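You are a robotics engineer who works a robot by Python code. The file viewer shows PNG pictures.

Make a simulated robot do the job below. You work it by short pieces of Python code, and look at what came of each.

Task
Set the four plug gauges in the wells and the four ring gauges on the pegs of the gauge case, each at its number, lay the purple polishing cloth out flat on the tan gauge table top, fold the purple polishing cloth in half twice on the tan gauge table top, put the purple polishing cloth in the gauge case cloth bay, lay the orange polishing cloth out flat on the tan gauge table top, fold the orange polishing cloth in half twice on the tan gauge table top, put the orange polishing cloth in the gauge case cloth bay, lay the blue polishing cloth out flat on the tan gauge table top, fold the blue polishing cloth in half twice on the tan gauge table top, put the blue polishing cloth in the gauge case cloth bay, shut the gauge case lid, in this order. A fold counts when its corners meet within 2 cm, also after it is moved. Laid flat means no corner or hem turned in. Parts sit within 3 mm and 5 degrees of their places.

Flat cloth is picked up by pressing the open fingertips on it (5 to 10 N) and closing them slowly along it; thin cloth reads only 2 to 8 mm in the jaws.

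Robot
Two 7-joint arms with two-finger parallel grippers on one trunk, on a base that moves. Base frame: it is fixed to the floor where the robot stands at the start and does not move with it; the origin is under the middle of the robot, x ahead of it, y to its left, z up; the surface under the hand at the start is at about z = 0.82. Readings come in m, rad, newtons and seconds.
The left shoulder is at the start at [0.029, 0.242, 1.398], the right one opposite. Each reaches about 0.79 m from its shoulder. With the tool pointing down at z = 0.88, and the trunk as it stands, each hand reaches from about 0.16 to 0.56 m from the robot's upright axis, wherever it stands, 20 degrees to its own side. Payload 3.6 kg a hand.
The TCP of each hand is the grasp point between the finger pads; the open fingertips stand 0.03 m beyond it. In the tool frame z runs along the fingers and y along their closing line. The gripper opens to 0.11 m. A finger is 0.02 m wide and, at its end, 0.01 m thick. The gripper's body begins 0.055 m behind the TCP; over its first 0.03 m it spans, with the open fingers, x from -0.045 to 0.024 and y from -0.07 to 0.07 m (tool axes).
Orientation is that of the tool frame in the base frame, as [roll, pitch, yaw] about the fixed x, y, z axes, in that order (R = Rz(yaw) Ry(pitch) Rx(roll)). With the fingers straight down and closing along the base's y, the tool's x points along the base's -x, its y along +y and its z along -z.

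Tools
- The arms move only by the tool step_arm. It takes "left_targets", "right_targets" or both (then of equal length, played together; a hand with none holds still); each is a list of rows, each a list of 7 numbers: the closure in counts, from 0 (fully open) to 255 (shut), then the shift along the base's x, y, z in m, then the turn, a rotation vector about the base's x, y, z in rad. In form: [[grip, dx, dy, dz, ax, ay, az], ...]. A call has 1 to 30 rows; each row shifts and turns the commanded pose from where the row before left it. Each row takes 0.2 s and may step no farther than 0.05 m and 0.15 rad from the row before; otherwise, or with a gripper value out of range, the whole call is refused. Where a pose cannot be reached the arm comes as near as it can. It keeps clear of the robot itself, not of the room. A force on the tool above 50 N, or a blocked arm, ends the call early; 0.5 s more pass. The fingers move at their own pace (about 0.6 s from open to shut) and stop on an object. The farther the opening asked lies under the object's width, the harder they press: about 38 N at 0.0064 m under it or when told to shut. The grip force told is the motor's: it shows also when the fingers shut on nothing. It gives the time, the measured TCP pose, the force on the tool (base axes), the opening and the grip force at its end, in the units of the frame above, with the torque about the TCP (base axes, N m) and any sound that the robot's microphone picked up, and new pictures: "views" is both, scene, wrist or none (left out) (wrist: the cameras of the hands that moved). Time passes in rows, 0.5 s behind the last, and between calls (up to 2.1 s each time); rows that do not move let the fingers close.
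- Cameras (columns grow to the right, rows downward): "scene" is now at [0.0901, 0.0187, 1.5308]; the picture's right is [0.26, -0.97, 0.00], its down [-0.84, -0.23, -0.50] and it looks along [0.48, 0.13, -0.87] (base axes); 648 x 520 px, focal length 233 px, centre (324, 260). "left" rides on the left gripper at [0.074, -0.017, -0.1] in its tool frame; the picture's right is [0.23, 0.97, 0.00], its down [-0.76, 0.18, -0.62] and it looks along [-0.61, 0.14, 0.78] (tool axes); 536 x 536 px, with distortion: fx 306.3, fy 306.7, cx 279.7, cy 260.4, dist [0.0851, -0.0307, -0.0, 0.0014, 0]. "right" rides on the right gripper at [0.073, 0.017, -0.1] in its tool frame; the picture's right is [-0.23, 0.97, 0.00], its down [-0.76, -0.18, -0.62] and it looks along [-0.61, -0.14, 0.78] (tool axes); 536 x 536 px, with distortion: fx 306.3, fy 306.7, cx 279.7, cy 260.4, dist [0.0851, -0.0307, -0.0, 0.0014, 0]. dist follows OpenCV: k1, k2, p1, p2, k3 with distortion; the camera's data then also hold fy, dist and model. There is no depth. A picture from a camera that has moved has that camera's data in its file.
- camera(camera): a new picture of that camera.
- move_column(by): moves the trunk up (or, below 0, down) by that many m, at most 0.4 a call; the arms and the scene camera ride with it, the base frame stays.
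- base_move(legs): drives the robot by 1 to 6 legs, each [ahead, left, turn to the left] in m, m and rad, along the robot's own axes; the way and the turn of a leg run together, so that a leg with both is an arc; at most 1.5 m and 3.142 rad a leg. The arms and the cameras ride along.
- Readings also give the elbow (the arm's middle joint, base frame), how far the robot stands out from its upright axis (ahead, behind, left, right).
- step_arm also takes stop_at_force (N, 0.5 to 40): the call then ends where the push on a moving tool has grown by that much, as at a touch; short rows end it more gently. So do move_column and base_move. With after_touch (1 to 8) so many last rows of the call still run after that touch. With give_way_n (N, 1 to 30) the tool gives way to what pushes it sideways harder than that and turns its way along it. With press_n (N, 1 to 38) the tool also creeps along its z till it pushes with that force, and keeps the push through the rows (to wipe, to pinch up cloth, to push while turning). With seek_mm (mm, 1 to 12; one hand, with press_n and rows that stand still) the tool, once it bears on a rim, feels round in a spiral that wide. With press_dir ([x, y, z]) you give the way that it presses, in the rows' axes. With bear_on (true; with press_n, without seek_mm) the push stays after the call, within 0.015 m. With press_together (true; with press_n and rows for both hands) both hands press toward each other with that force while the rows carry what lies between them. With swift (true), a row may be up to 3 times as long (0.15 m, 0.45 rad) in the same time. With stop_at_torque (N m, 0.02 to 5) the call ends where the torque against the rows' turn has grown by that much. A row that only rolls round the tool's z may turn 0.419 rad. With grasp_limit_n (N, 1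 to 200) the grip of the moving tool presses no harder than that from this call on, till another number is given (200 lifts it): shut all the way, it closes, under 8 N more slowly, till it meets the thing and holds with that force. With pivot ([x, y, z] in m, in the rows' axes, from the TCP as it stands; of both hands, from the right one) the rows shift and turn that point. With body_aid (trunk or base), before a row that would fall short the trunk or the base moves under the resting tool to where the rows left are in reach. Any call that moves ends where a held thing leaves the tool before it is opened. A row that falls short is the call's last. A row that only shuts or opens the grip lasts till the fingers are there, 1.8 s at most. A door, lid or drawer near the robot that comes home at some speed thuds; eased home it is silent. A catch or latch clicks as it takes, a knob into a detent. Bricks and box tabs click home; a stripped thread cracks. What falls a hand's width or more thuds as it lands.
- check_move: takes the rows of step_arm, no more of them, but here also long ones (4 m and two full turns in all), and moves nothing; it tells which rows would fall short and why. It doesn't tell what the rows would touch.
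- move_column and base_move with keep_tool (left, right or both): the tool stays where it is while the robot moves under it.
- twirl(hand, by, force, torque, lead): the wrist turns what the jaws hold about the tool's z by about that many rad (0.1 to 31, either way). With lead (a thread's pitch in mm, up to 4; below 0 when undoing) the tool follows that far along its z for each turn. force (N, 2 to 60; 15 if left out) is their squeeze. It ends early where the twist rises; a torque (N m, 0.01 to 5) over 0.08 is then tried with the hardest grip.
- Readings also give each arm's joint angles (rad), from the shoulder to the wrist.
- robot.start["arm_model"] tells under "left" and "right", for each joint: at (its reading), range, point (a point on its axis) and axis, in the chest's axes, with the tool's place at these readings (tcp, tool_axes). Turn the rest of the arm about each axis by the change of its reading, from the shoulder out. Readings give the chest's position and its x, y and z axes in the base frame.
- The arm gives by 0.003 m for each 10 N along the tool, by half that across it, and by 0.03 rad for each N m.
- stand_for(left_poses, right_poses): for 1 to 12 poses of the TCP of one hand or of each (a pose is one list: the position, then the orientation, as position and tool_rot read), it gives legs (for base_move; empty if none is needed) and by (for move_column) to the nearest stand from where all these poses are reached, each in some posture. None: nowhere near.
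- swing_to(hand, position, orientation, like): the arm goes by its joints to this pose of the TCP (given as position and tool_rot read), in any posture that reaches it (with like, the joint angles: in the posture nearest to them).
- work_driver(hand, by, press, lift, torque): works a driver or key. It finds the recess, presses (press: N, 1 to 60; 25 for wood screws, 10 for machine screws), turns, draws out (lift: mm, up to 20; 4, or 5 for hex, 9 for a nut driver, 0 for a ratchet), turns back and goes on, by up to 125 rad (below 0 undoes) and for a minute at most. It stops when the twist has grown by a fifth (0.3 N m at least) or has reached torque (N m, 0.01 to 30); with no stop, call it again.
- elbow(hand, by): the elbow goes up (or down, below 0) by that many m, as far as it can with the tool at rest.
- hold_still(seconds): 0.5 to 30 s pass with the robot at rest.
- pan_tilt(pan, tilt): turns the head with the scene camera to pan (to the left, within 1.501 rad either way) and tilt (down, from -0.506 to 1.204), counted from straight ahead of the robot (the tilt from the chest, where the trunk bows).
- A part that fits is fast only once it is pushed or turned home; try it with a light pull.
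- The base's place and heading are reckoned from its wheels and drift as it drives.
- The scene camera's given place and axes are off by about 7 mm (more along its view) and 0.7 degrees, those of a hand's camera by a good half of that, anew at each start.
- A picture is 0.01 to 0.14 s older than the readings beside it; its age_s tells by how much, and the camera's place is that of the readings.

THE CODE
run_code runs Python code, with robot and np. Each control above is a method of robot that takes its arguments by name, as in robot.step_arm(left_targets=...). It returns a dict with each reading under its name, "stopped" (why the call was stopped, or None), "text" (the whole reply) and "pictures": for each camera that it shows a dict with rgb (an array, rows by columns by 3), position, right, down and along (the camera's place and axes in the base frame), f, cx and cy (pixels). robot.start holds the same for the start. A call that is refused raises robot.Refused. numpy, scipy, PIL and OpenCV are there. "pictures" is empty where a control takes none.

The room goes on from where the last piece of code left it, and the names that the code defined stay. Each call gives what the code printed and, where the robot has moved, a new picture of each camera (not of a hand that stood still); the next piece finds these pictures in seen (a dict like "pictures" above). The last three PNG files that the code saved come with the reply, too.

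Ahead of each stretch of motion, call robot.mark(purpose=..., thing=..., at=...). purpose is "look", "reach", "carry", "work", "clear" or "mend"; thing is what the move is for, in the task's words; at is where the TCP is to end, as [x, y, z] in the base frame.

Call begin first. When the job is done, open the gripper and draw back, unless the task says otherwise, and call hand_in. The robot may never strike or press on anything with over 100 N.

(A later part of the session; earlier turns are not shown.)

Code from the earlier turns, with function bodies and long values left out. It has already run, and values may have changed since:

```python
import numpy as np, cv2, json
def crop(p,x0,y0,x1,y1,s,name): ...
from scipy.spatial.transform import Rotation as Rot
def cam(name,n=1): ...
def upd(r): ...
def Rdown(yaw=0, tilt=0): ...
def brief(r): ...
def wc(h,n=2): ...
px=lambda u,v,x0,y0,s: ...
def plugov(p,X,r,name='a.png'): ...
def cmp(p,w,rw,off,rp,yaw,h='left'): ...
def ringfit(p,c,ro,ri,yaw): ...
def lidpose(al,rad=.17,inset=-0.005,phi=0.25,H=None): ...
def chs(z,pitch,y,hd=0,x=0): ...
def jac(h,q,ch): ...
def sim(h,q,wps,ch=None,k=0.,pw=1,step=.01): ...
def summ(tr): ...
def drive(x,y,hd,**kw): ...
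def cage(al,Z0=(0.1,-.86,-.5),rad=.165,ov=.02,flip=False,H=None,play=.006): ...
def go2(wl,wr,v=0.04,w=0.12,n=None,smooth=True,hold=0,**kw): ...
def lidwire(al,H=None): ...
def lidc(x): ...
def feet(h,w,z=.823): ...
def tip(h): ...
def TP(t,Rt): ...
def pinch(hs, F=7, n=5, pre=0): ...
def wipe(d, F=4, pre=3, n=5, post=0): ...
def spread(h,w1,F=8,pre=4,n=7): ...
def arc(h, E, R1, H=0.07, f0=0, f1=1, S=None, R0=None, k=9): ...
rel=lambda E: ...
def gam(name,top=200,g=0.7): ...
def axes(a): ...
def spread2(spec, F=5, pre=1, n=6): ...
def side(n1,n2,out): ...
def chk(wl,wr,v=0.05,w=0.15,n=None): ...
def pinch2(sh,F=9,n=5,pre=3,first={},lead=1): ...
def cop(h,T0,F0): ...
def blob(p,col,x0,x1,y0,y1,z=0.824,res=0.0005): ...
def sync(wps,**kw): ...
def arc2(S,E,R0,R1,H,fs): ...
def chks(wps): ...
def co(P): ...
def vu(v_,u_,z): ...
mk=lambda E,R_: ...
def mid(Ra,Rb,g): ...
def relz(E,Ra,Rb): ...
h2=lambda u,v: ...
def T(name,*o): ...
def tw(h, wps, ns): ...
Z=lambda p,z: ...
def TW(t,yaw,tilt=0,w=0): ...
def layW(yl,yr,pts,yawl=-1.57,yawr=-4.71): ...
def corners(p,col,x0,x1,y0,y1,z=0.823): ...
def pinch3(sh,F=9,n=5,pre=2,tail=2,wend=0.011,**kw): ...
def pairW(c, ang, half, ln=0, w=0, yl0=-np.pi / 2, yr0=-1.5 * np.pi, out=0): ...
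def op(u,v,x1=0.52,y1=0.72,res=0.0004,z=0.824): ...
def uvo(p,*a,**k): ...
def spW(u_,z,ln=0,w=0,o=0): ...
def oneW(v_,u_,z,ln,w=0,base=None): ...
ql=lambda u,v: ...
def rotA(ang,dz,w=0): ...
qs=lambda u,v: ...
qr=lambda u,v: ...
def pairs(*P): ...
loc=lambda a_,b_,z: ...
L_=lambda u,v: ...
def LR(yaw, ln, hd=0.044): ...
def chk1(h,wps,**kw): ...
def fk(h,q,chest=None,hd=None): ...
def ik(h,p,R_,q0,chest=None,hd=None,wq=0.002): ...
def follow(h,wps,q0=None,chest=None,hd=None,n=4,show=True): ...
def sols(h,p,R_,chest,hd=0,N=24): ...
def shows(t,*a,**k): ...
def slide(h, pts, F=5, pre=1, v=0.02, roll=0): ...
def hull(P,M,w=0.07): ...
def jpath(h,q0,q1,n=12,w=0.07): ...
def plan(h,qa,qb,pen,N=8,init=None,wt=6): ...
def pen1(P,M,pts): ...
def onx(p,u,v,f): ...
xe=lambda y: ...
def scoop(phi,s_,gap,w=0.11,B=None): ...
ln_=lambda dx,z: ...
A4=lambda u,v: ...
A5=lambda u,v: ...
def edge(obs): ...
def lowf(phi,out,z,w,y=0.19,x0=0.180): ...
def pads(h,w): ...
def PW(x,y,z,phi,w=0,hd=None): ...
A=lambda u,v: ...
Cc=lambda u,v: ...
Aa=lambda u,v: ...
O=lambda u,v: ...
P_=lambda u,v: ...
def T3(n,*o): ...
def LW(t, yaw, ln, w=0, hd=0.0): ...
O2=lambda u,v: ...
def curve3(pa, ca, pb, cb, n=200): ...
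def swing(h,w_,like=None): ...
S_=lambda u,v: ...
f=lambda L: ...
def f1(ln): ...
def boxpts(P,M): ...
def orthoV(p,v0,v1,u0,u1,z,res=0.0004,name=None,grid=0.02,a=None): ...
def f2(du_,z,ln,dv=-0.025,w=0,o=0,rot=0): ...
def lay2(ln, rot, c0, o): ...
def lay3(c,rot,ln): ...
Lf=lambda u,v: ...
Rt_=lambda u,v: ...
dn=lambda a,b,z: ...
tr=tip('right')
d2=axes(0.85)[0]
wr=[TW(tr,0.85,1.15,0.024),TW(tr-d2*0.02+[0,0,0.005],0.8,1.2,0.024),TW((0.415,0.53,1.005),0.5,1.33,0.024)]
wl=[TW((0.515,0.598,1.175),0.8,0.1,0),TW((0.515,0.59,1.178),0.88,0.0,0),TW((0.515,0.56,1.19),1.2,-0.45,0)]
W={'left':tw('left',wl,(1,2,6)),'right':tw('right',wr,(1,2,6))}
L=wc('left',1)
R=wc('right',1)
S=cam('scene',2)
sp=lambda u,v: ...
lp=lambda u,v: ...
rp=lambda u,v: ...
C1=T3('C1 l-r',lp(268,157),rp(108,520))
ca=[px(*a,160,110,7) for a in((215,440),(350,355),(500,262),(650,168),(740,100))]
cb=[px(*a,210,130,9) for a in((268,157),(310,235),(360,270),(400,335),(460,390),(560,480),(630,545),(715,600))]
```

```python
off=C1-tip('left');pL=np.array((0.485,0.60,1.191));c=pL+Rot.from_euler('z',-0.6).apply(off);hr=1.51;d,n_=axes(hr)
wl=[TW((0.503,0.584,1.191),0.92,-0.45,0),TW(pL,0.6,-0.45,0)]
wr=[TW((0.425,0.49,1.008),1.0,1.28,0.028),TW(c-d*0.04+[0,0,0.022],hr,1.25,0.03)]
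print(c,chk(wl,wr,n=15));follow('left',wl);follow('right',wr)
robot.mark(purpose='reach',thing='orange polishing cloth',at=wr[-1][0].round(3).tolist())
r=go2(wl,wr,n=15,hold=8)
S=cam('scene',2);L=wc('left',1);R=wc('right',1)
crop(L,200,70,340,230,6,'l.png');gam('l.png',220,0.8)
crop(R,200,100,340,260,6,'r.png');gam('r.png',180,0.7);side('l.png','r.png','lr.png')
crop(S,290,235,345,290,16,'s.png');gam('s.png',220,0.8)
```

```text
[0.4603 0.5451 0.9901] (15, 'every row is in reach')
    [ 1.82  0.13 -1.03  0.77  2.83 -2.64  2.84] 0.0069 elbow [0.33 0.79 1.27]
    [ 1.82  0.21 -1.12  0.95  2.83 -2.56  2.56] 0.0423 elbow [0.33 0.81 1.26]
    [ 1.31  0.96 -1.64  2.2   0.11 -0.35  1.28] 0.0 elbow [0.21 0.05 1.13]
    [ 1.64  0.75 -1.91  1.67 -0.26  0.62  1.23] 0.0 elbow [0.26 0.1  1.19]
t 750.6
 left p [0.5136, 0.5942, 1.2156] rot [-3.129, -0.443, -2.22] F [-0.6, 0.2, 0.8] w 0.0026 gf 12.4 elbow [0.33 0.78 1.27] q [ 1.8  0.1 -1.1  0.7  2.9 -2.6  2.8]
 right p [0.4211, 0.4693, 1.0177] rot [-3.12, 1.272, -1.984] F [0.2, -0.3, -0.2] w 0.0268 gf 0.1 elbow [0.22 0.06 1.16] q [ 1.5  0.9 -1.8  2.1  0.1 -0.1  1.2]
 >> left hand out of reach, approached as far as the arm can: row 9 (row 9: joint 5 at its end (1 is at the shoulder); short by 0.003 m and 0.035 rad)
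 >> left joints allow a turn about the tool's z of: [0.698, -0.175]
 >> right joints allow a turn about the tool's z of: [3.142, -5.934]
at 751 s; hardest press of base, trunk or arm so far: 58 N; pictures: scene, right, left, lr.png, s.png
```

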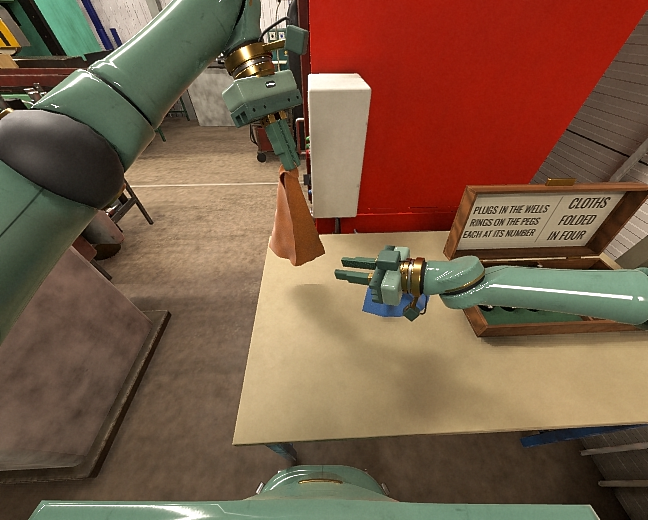

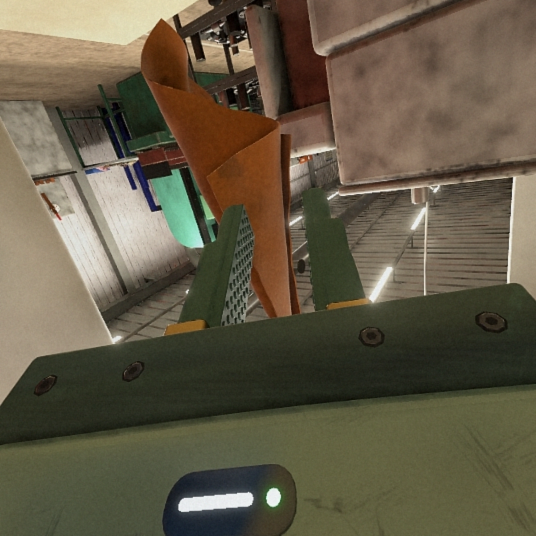

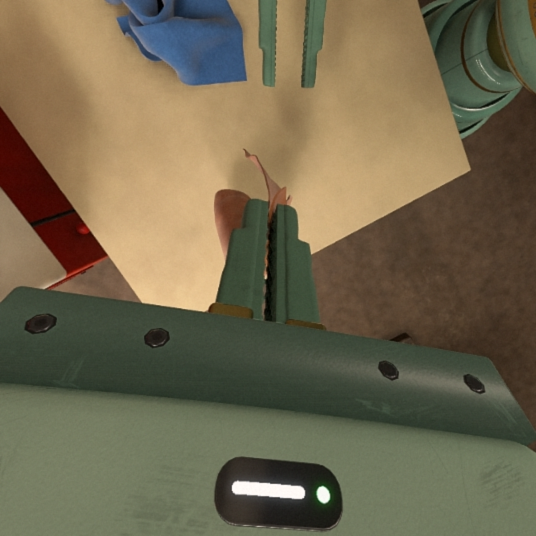

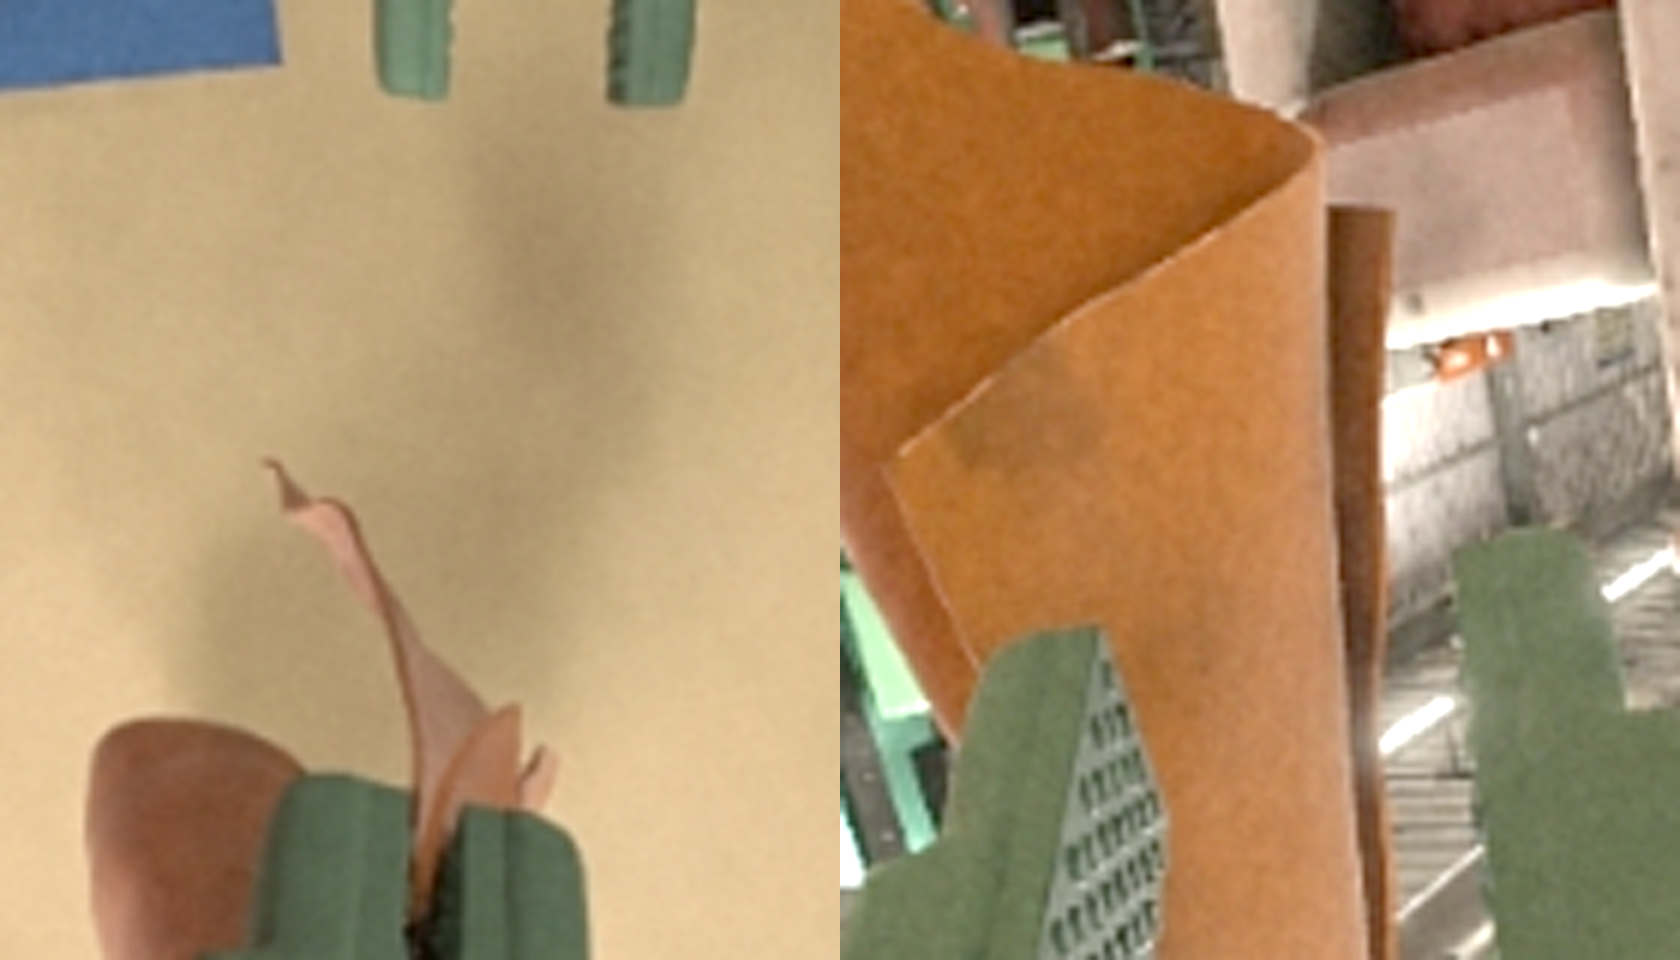

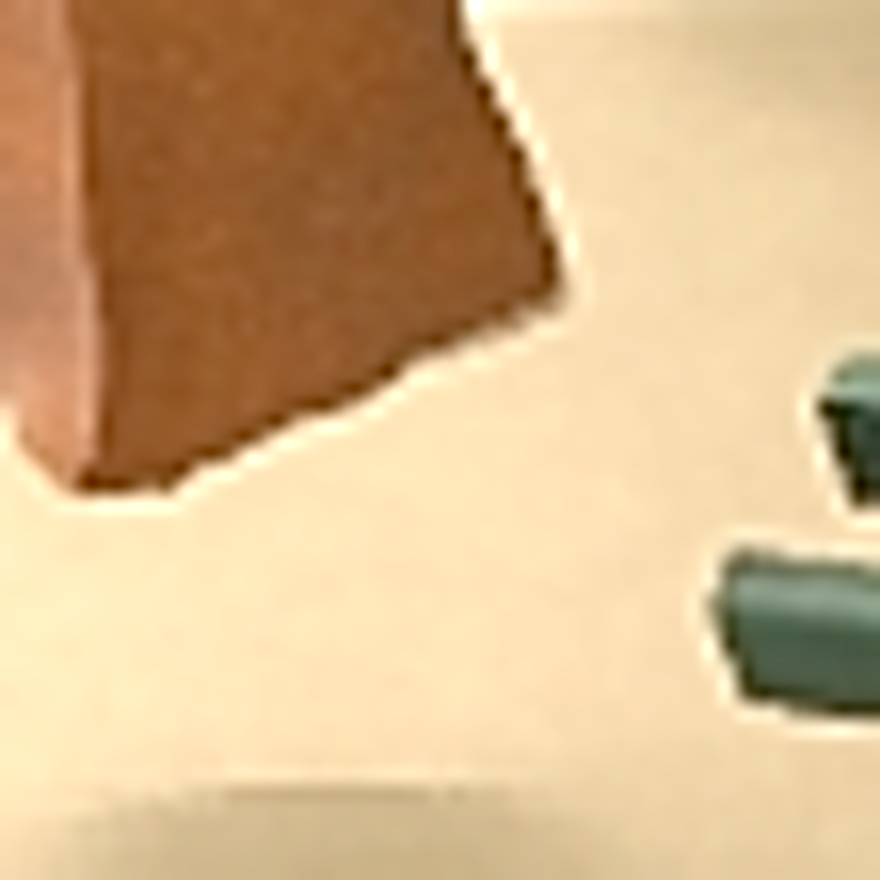

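```python
lp=lambda u,v:(L,*px(u,v,200,70,6));rp=lambda u,v:(R,*px(u-840,v,200,100,6))
C1=T3('C1 l-r',lp(265,459),rp(885,466))
ca=[px(u-840,v,200,100,6) for u,v in((980,385),(1070,318),(1200,238),(1300,165))]
cb=[px(*a,200,70,6) for a in((265,459),(290,515),(335,555),(375,610),(420,655),(480,705),(555,755))]
hem=curve3(R,ca,L,cb)
print(tip('left'),tip('right'))
for hr,tl_ in((1.5,1.05),(1.6,1.0),(1.7,1.0)):
    d,n_=axes(hr);Rg=Rdown(hr,tl_);pg=np.array(hem[0])*0.4+np.array(hem[1])*0.6+[0,0,0.010]
    wr=[TW(tip('right')+[0.012,0,0],1.2,tl_+0.05,0.03),TW(C1-d*0.02+[0,0,0.02],hr,tl_,0.03),TW(pg,hr,tl_,0.03)]
    print(hr,tl_,chk1('right',wr));follow('right',wr,n=6)
```

```text
C1 l-r [0.4977 0.5255 0.9887] [0.0003, 0.0003]
(222.91666666666666, 163.75) [0.4951 0.5407 0.9833] [0.0, 0.0]
(237.91666666666666, 152.58333333333334) [0.4909 0.5544 0.9787] [0.0, 0.0]
(259.5833333333333, 139.25) [0.4831 0.5729 0.9735] [0.0, 0.0]
(276.25, 127.08333333333333) [0.4754 0.5862 0.968 ] [0.0001, 0.0001]
[0.5061 0.5837 1.1885] [0.4332 0.4953 1.0089]
1.5 1.05 every row is in reach
    [ 1.89  0.79 -2.17  2.01  0.29  0.    1.21] 0.0001 elbow [0.25 0.09 1.24]
    [ 1.71  0.64 -1.9   1.52 -0.61  0.7   1.59] 0.0 elbow [0.28 0.12 1.21]
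    [ 1.58  0.56 -1.76  1.5  -0.83  0.66  1.77] 0.0 elbow [0.29 0.15 1.17]
1.6 1.0 every row is in reach
    [ 1.97  0.74 -2.24  2.01  0.37 -0.    1.19] 0.0001 elbow [0.26 0.1  1.26]
    [ 1.71  0.59 -1.87  1.41 -0.71  0.89  1.53] 0.0 elbow [0.29 0.14 1.21]
    [ 1.58  0.51 -1.72  1.4  -0.9   0.84  1.69] 0.0 elbow [0.3  0.16 1.17]
1.7 1.0 every row is in reach
    [ 1.97  0.74 -2.24  2.01  0.37 -0.    1.19] 0.0001 elbow [0.26 0.1  1.26]
    [ 1.69  0.53 -1.84  1.29 -0.73  1.07  1.38] 0.0 elbow [0.3  0.15 1.2 ]
    [ 1.57  0.46 -1.7   1.29 -0.9   1.01  1.52] 0.0 elbow [0.31 0.18 1.17]
at 751 s; hardest press of base, trunk or arm so far: 58 N; pictures: scene
```

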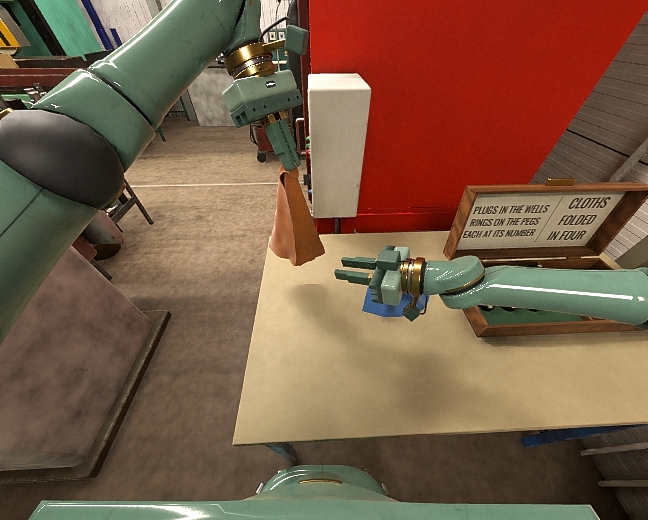

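```python
hr=1.2;d,n_=axes(hr)
print((hem-C1)@d,(hem-C1)@n_)
pg=C1+d*0.019+n_*0.0055;pg[2]=0.9815+0.0105
wr=[TW(pg-d*0.036+[0,0,0.011],hr,1.25,0.036),TW(pg,hr,1.25,0.034)]
follow('right',wr,n=6)
robot.mark(purpose='reach',thing='orange polishing cloth',at=wr[-1][0].round(3).tolist())
r=sync({'right':tw('right',wr,(4,4))+[wr[-1]]})
S=cam('scene',2);L=wc('left',1);R=wc('right',1)
crop(L,180,70,320,230,6,'l.png');gam('l.png',220,0.8)
crop(R,200,120,340,280,6,'r.png');gam('r.png',180,0.7);side('l.png','r.png','lr.png')
crop(S,290,225,345,280,16,'s.png');gam('s.png',220,0.8)
```

```text
[0.0132 0.0245 0.0389 0.0486] [0.008  0.0168 0.0308 0.0428]
    [ 1.59  0.76 -1.88  1.8   0.06  0.13  1.23] 0.0 elbow [0.26 0.09 1.18]
    [ 1.54  0.65 -1.84  1.71 -0.    0.1   1.31] 0.0 elbow [0.28 0.12 1.16]
t 753.4
 left p [0.5138, 0.5939, 1.2156] rot [-3.129, -0.443, -2.22] F [-0.2, 0.4, 0.4] w 0.0026 gf 12.4 elbow [0.33 0.78 1.27] q [ 1.8  0.1 -1.1  0.7  2.9 -2.6  2.8]
 right p [0.49, 0.5181, 1.0008] rot [3.128, 1.252, -1.963] F [-0.2, -0.3, -0.4] w 0.0328 gf 0.2 elbow [0.28 0.12 1.16] q [ 1.5  0.7 -1.8  1.7  0.1  0.1  1.2]
 >> right joints allow a turn about the tool's z of: [2.967, -5.411]
at 753 s; hardest press of base, trunk or arm so far: 58 N; pictures: scene, right, lr.png, s.png
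```

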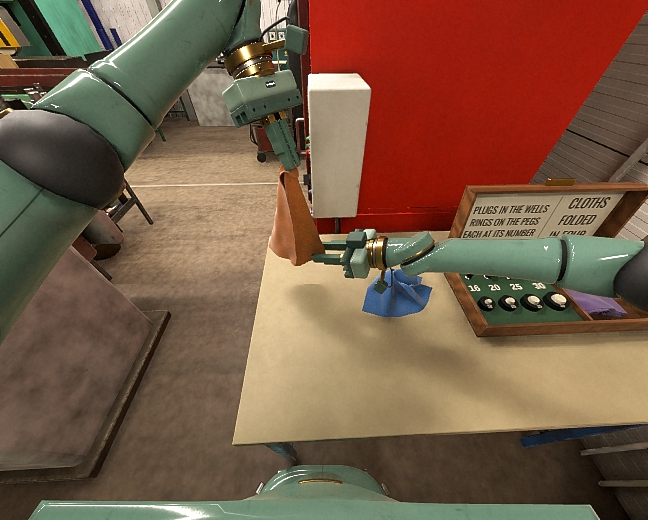

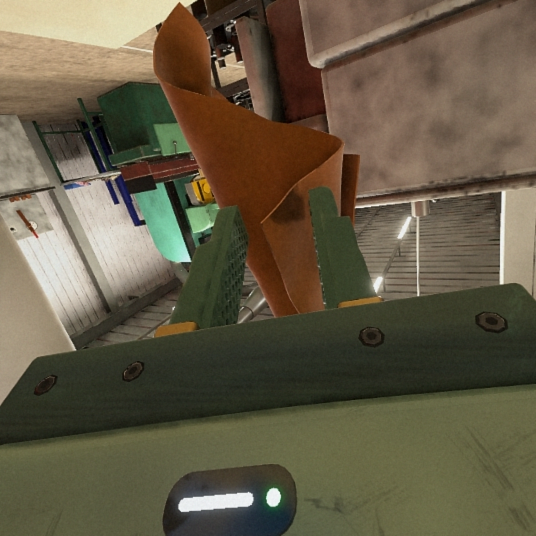

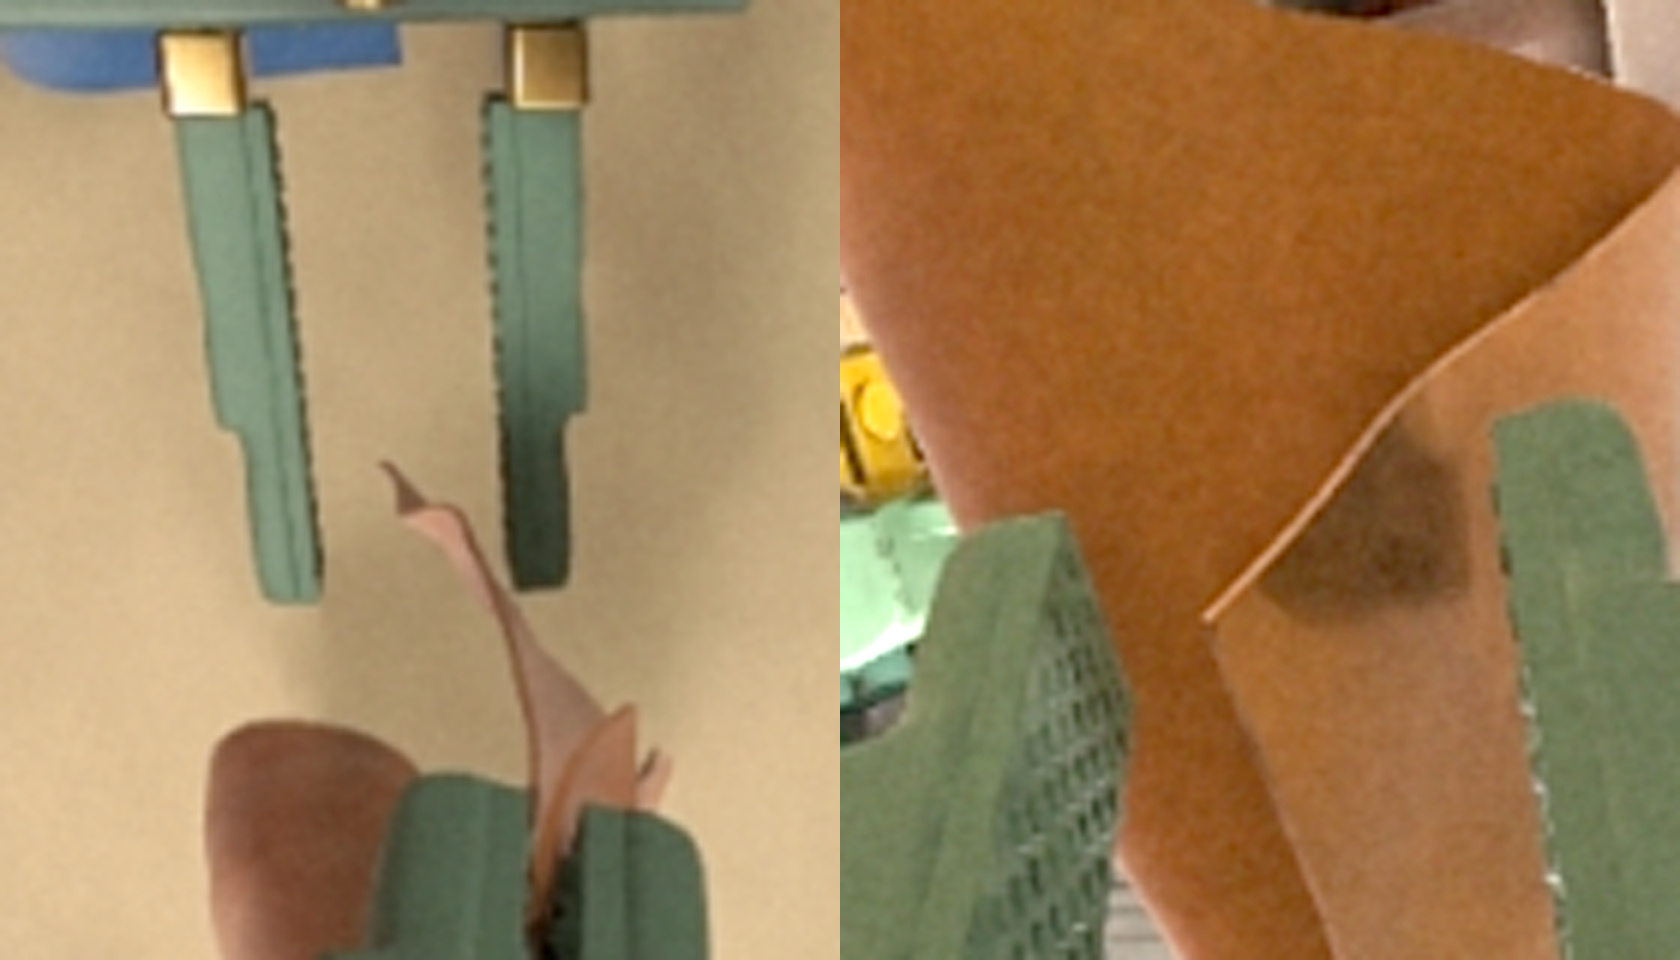

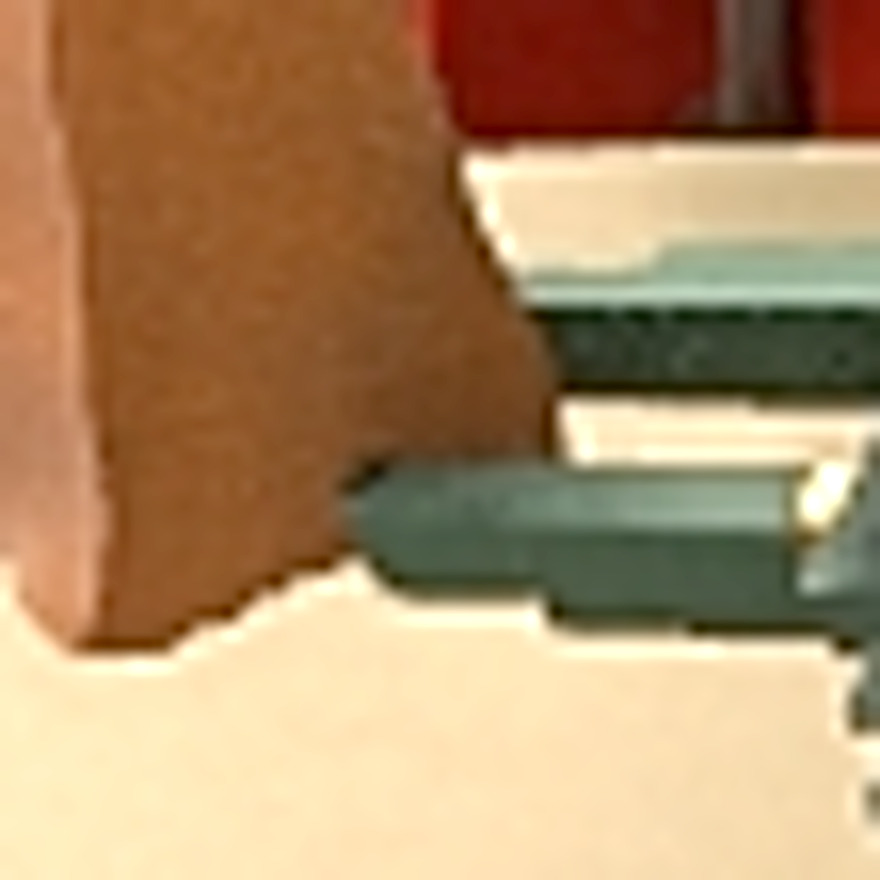

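```python
r=sync({'right':[TW(pg+n_*a,hr,1.25,w_) for a,w_ in((0.004,0.024),(0.008,0.013),(0.009,0),(0.009,0),(0.009,0))]},grasp_limit_n=12)
R=wc('right',1);crop(R,200,120,340,280,6,'r.png');gam('r.png',180,0.7)
wl=[TW((0.495,0.605,1.175),0.85,-0.25,0),TW((0.49,0.63,1.145),0.5,-0.08,0),TW((0.49,0.645,1.12),0.2,0.0,0),TW((0.49,0.654,1.10),0.0,0.03,0)]
wr=[TW((0.455,0.525,1.005),0.92,1.1,0),TW((0.45,0.497,1.025),1.05,0.7,0),TW((0.47,0.472,1.06),1.35,0.35,0),TW((0.49,0.462,1.088),1.59,0.05,0)]
print([np.linalg.norm(a[0]+a[1].apply([0,0,.03])-b[0]-b[1].apply([0,0,.03])).round(3) for a,b in zip(wl,wr)],np.linalg.norm(tip('left')-tip('right')))
follow('left',wl);follow('right',wr,n=6)
W={'left':tw('left',wl,(5,5,4,4)),'right':tw('right',wr,(5,5,4,4))};print(chks(W))
```

```text
t 756.3
 left p [0.5138, 0.594, 1.2156] rot [-3.129, -0.443, -2.22] F [-0.3, 0.4, 0.3] w 0.0026 gf 12.7 elbow [0.33 0.78 1.27] q [ 1.8  0.1 -1.1  0.7  2.9 -2.6  2.8]
 right p [0.4809, 0.522, 1.0022] rot [3.138, 1.248, -1.942] F [0.0, -0.4, -0.7] w 0.0021 gf 12.0 elbow [0.28 0.12 1.17] q [ 1.6  0.7 -1.9  1.8  0.1  0.1  1.2]
 >> right joints allow a turn about the tool's z of: [2.967, -5.411]
[np.float64(0.192), np.float64(0.184), np.float64(0.184), np.float64(0.192)] 0.1994944351711229
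    [ 1.95  0.24 -1.41  0.99  2.81 -2.37  2.6 ] 0.0004 elbow [0.32 0.82 1.29]
    [ 1.96  0.32 -1.51  1.21  2.66 -2.28  2.26] 0.0002 elbow [0.31 0.84 1.29]
    [ 1.93  0.39 -1.52  1.35  2.52 -2.18  1.95] 0.0001 elbow [0.31 0.86 1.28]
    [ 1.9   0.44 -1.53  1.43  2.43 -2.11  1.73] 0.0 elbow [0.31 0.88 1.27]
    [ 1.56  0.75 -1.79  2.12  0.5  -0.61  1.3 ] 0.0 elbow [0.26 0.1  1.17]
    [ 1.82  0.7  -1.78  2.01  1.6  -0.86  0.58] 0.0 elbow [0.27 0.11 1.24]
    [ 1.82  0.53 -1.58  1.64  2.22 -1.53  0.19] 0.0 elbow [0.3  0.15 1.25]
    [ 1.83  0.31 -1.46  1.33  2.41 -2.1   0.17] 0.0 elbow [0.32 0.22 1.26]
every row is in reach
at 756 s; hardest press of base, trunk or arm so far: 58 N; pictures: scene, right, r.png
```

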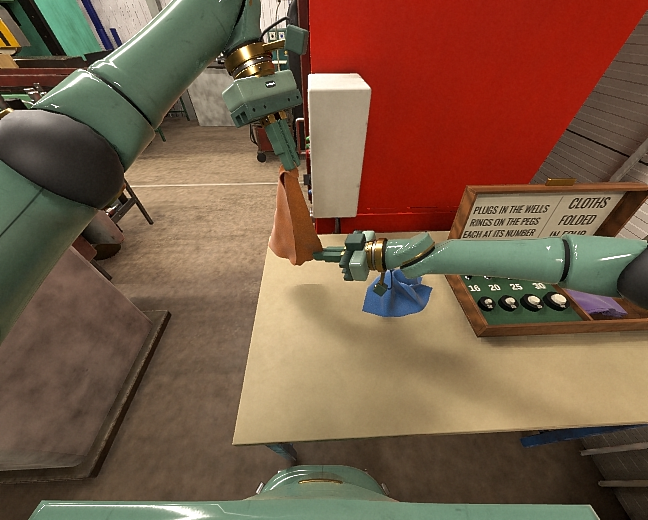

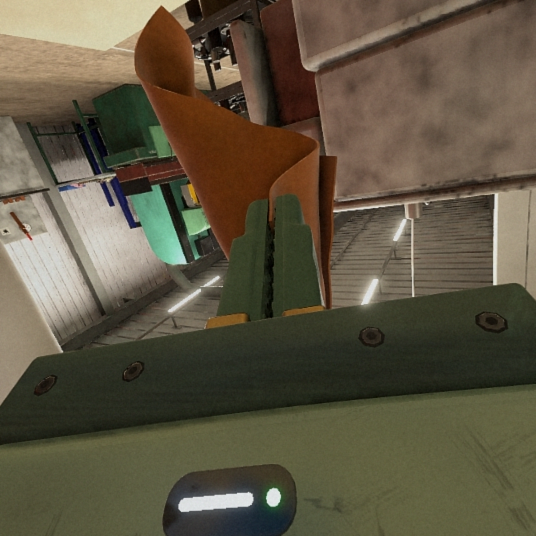

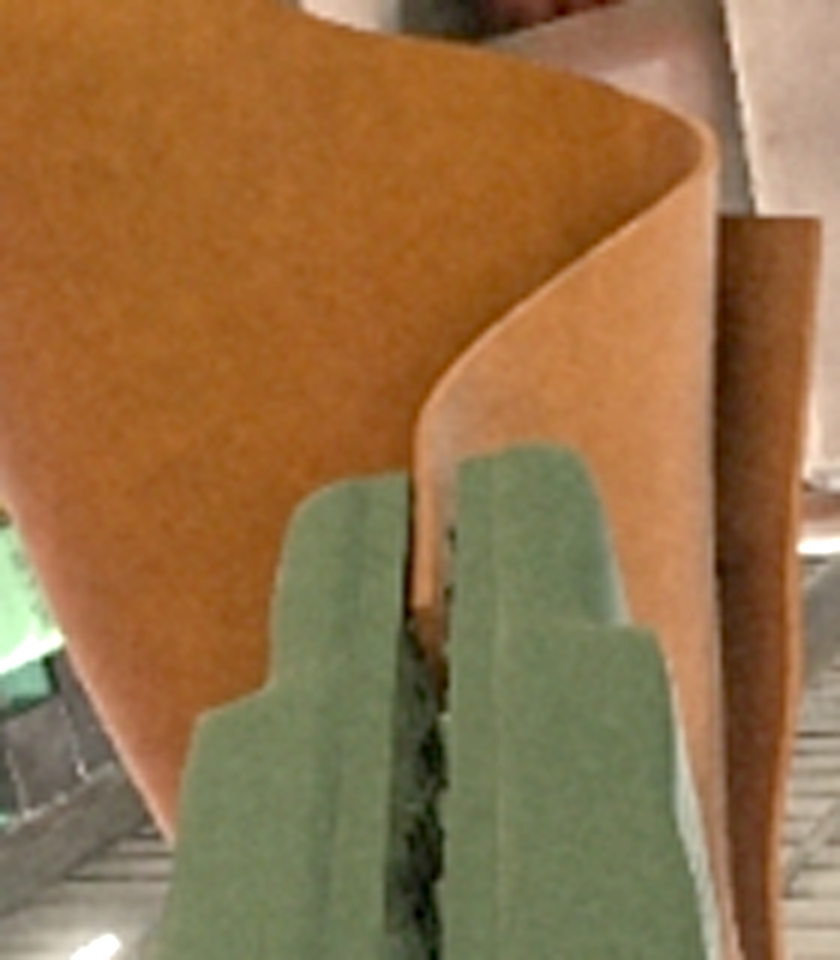

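```python
robot.mark(purpose='work',thing='orange polishing cloth',at=wr[-1][0].round(3).tolist())
W={'left':tw('left',wl,(5,5,5,5))+[wl[-1]]*3,'right':tw('right',wr,(5,5,5,5))+[wr[-1]]*3}
r=sync(W)
S=cam('scene',2);L=wc('left',1);R=wc('right',1)
crop(S,220,150,420,340,5,'s.png');gam('s.png',220,0.8)
crop(L,0,0,536,536,1.6,'l.png');crop(R,0,0,536,536,1.6,'r.png');side('l.png','r.png','lr.png')
```

```text
t 762.2
 left p [0.4882, 0.6538, 1.13] rot [-3.141, 0.023, 3.14] F [-0.2, 0.3, -0.2] w 0.0026 gf 13.0 elbow [0.32 0.87 1.23] q [ 1.7  0.4 -1.3  1.4  2.4 -2.4  1.9]
 right p [0.4909, 0.4598, 1.1183] rot [-3.14, 0.054, -1.552] F [-0.3, -0.2, -0.2] w 0.0021 gf 12.2 elbow [0.32 0.22 1.28] q [ 1.9  0.3 -1.6  1.3  2.4 -2.   0.1]
 >> left joints allow a turn about the tool's z of: [5.236, -1.92]
 >> right joints allow a turn about the tool's z of: [3.316, -3.665]
at 763 s; hardest press of base, trunk or arm so far: 58 N; pictures: scene, right, left, s.png, lr.png
```

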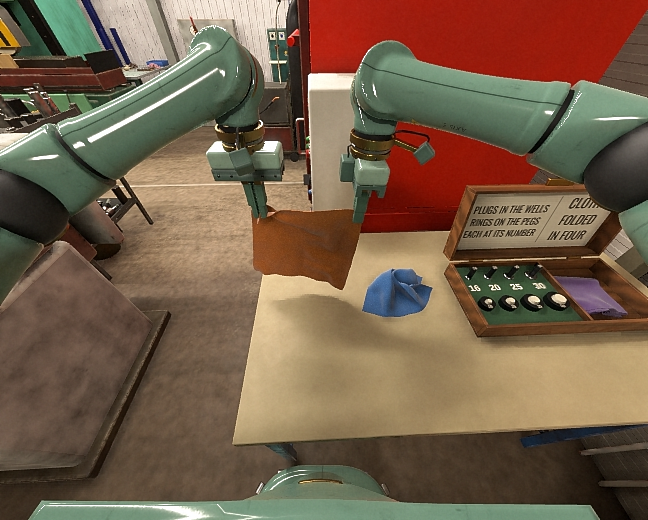

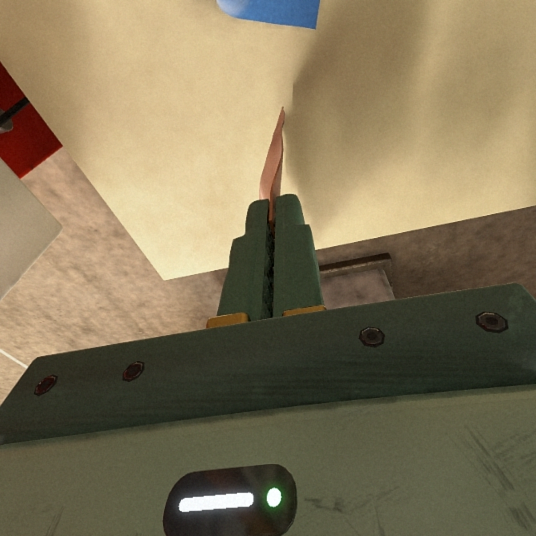

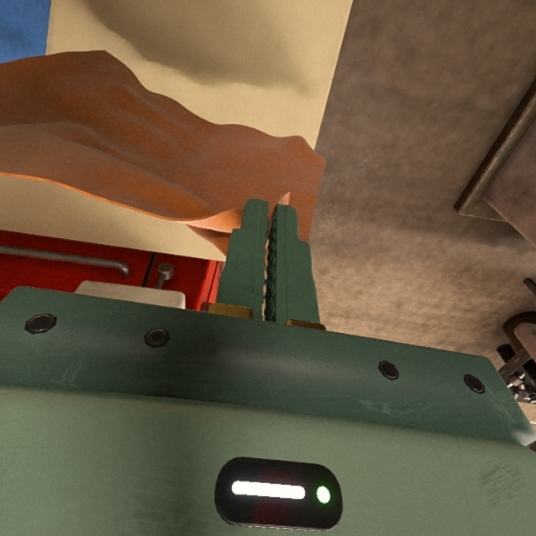

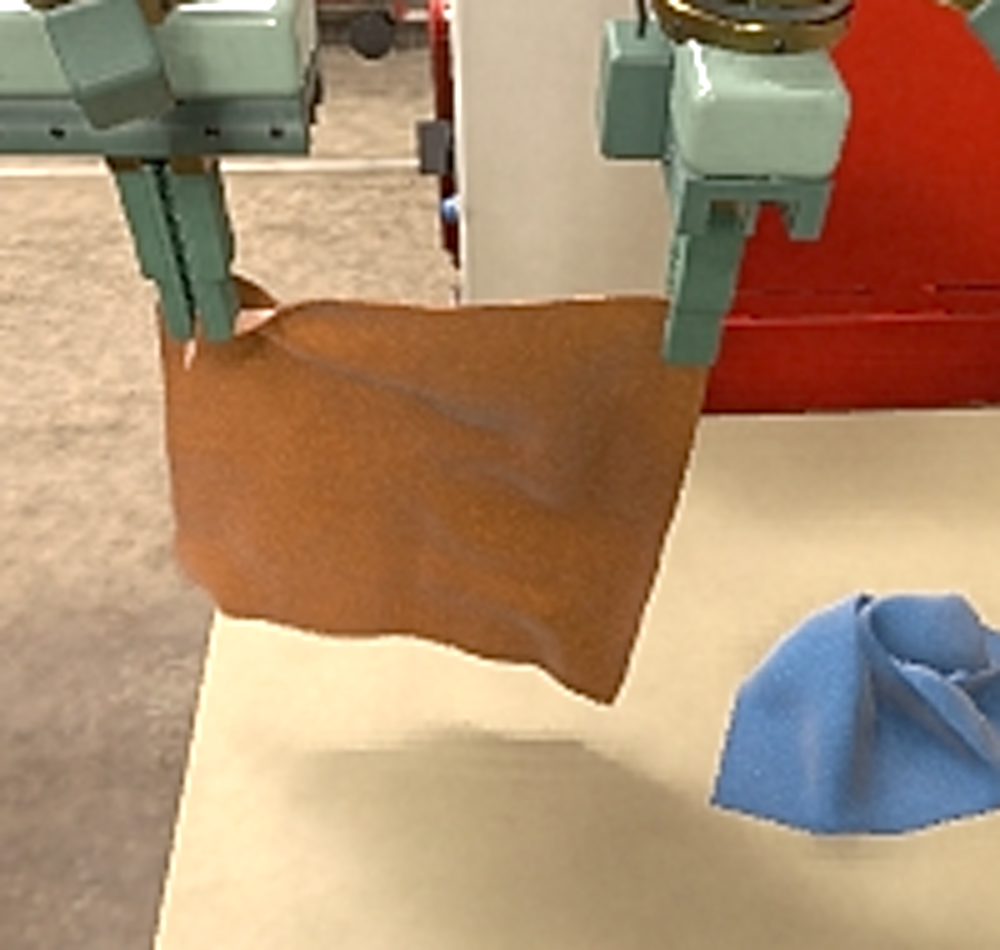

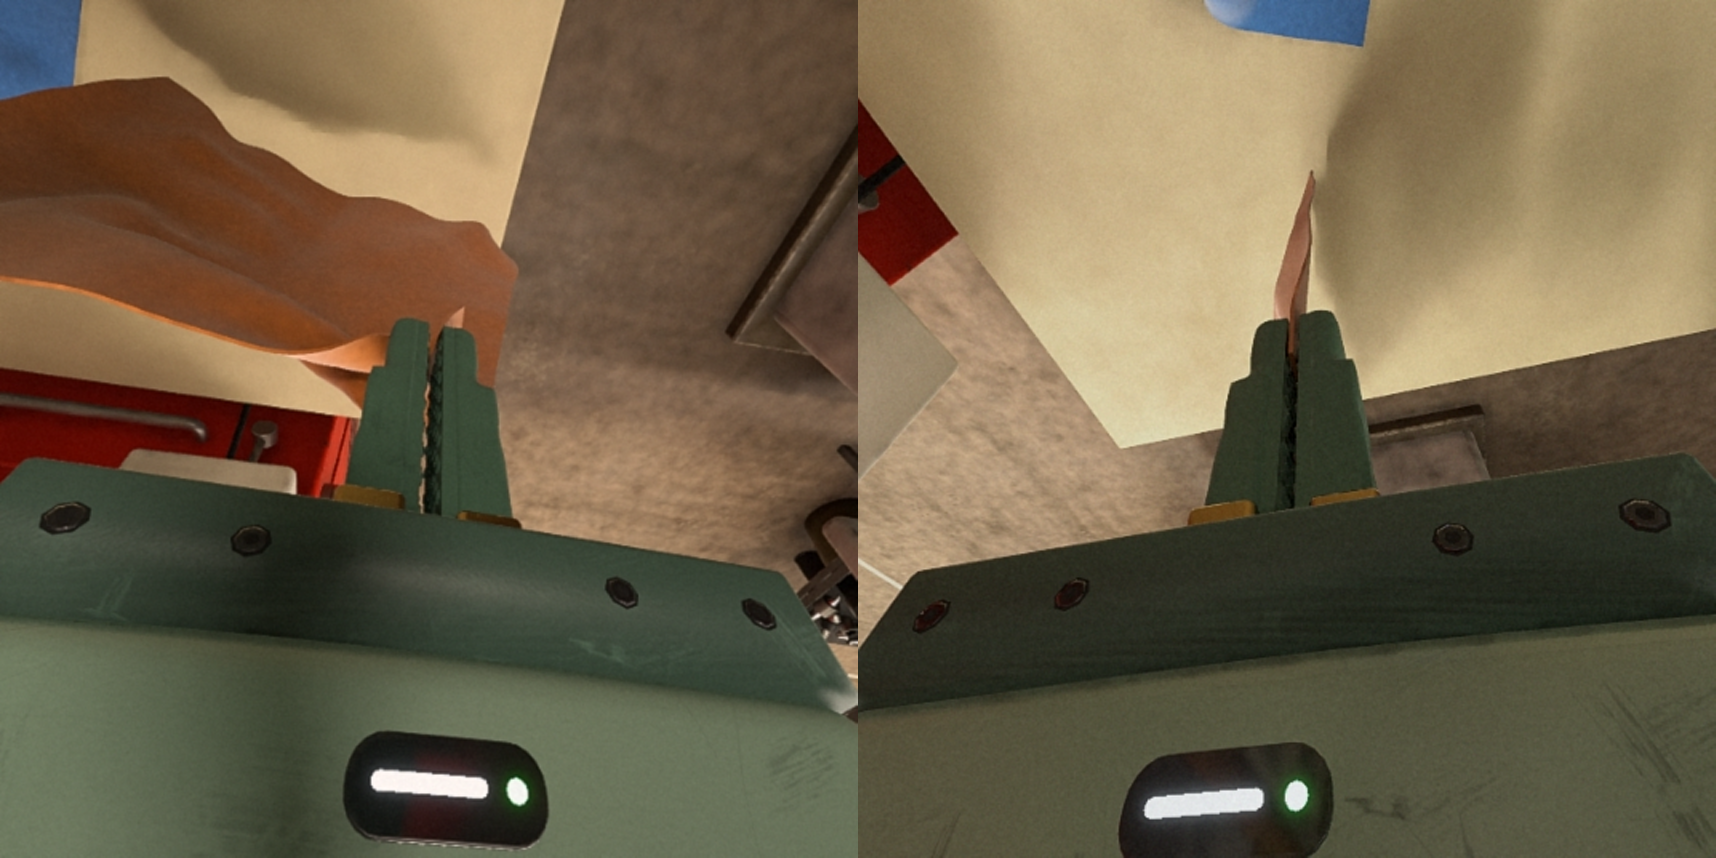

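```python
S=cam('scene',2);L=wc('left',1);R=wc('right',1)
sp=lambda u,v:(S,*px(u,v,220,150,5));lp=lambda u,v:(L,*px(u,v,0,0,1.6));rp=lambda u,v:(R,*px(u-858,v,0,0,1.6))
T3('BR',sp(610,705),lp(165,78));T3('BR',lp(165,78),rp(1312,170))
T3('BL',sp(180,572),lp(517,268));T3('bend',sp(222,612),lp(480,222))
crop(L,200,110,350,270,6,'l.png');gam('l.png',220,0.8)
crop(S,235,185,305,295,9,'s.png');gam('s.png',220,0.8)
print(tip('left'),tip('right'))
```

```text
BR [0.4876 0.4814 0.8552] [0.0018, 0.0018]
BR [0.4881 0.4798 0.8557] [0.0004, 0.0004]
BL [0.53   0.7131 0.9131] [0.0022, 0.0022]
bend [0.5082 0.6851 0.9066] [0.0009, 0.0009]
[0.4889 0.6538 1.1   ] [0.4909 0.4614 1.0883]
at 764 s; hardest press of base, trunk or arm so far: 58 N; pictures: l.png, s.png
```

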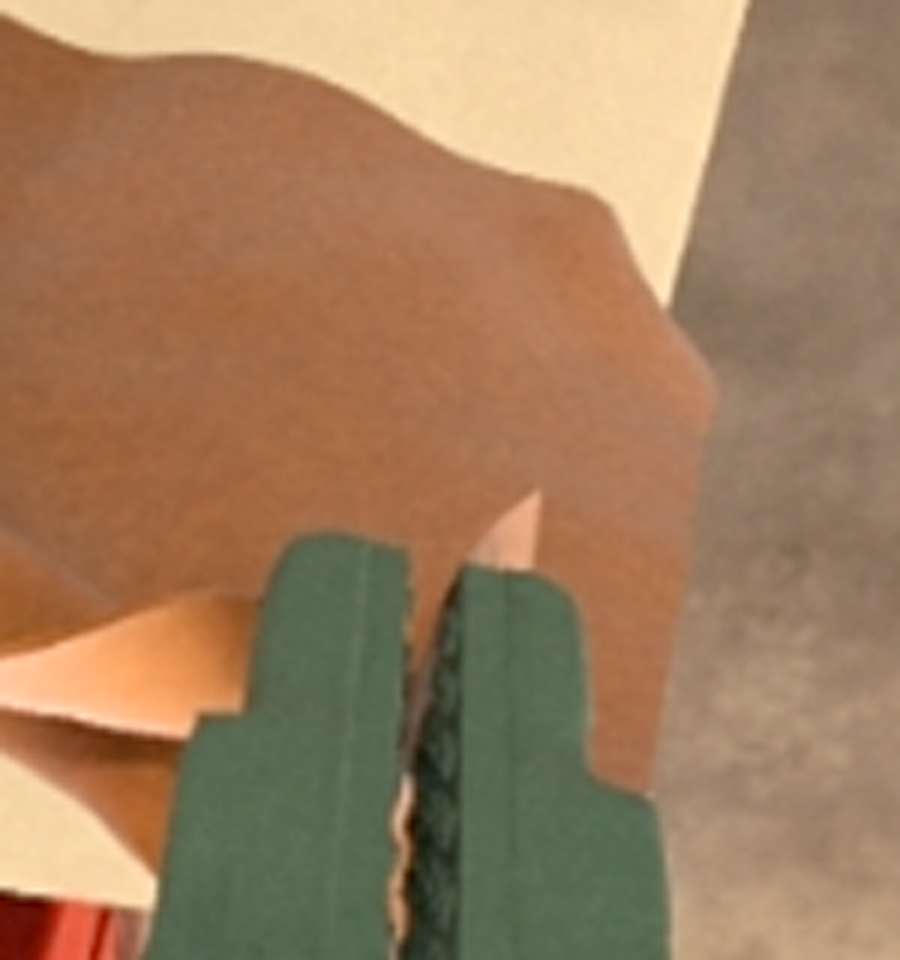

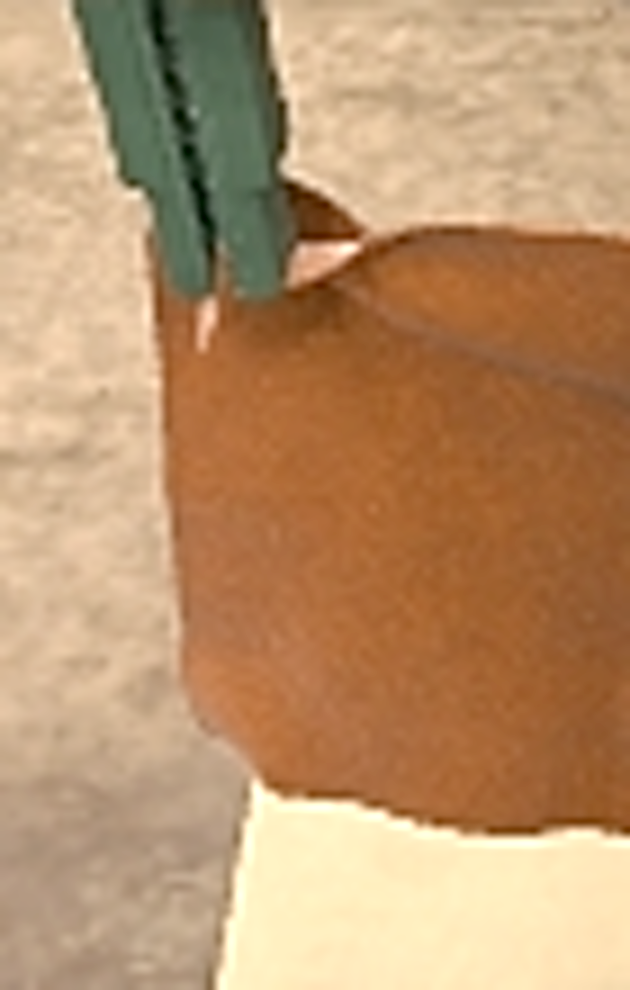

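```python
wl=[TW((x,0.647,z),0.0,t_,0) for x,z,t_ in((0.485,1.055,-0.08),(0.465,1.02,-0.1),(0.44,0.985,-0.05),(0.357,0.90,0),(0.285,0.852,0.03),(0.25,0.836,0.05))]
wr=layW(0.647,0.448,[(0.505,1.062,0,0),(0.487,1.035,.02,0),(0.462,1.0,.05,0),(0.378,0.914,.14,0),(0.305,0.862,.2,0),(0.268,0.845,.2,0)],-1.55,1.59)[1]
follow('left',wl);ns=(3,2,2,6,5,3)
W={'left':tw('left',wl,ns),'right':tw('right',wr,ns)};print(chks(W))
```

```text
[ 1.79  0.4  -1.51  1.36  2.44 -2.14  1.72] 0.0001 elbow [0.32 0.87 1.24]
    [ 1.73  0.44 -1.54  1.46  2.38 -2.06  1.73] 0.0 elbow [0.31 0.88 1.22]
    [ 1.68  0.51 -1.56  1.65  2.23 -1.94  1.78] 0.0 elbow [0.31 0.9  1.21]
    [ 1.5   0.6  -1.65  2.01  1.89 -1.77  1.97] 0.0 elbow [0.29 0.93 1.16]
    [ 1.35  0.63 -1.72  2.22  1.64 -1.77  2.18] 0.0 elbow [0.27 0.93 1.11]
    [ 1.24  0.64 -1.73  2.31  1.54 -1.84  2.3 ] 0.0001 elbow [0.26 0.93 1.09]
every row is in reach
at 764 s; hardest press of base, trunk or arm so far: 58 N; pictures: scene
```

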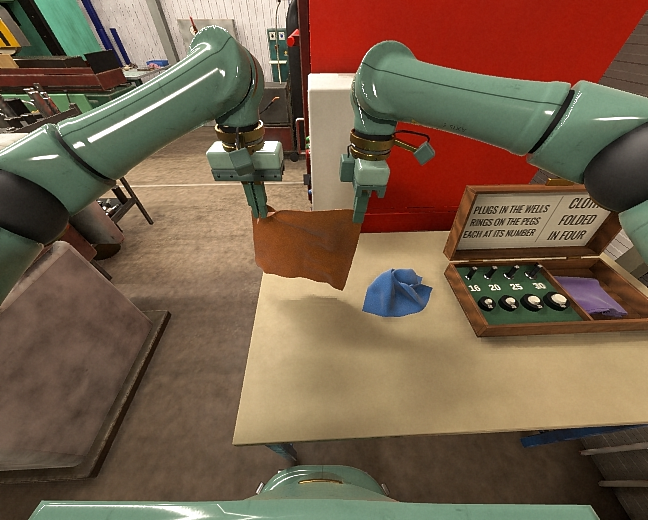

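```python
robot.mark(purpose='work',thing='orange polishing cloth',at=wl[-1][0].round(3).tolist())
r=sync(W)
S=cam('scene',2);L=wc('left',1);R=wc('right',1)
crop(S,220,230,420,430,5,'s.png');gam('s.png',220,0.8)
crop(L,0,0,536,536,1.6,'l.png');crop(R,0,0,536,536,1.6,'r.png');side('l.png','r.png','lr.png')
```

```text
t 768.2
 left p [0.2476, 0.6468, 0.8668] rot [-3.139, 0.049, -3.142] F [-0.3, -0.2, 0.0] w 0.0026 gf 13.0 elbow [0.22 0.94 1.03] q [ 1.   0.6 -1.4  2.3  1.6 -2.1  2.3]
 right p [0.2611, 0.4486, 0.8737] rot [-2.941, -0.009, -1.549] F [-0.3, 0.1, -0.2] w 0.0021 gf 12.6 elbow [0.3  0.18 1.14] q [ 1.5  0.4 -2.   2.3  1.4 -1.7  0.9]
 >> left joints allow a turn about the tool's z of: [5.236, -0.698]
 >> right joints allow a turn about the tool's z of: [2.094, -4.014]
at 768 s; hardest press of base, trunk or arm so far: 58 N; pictures: scene, right, left, s.png, lr.png
```

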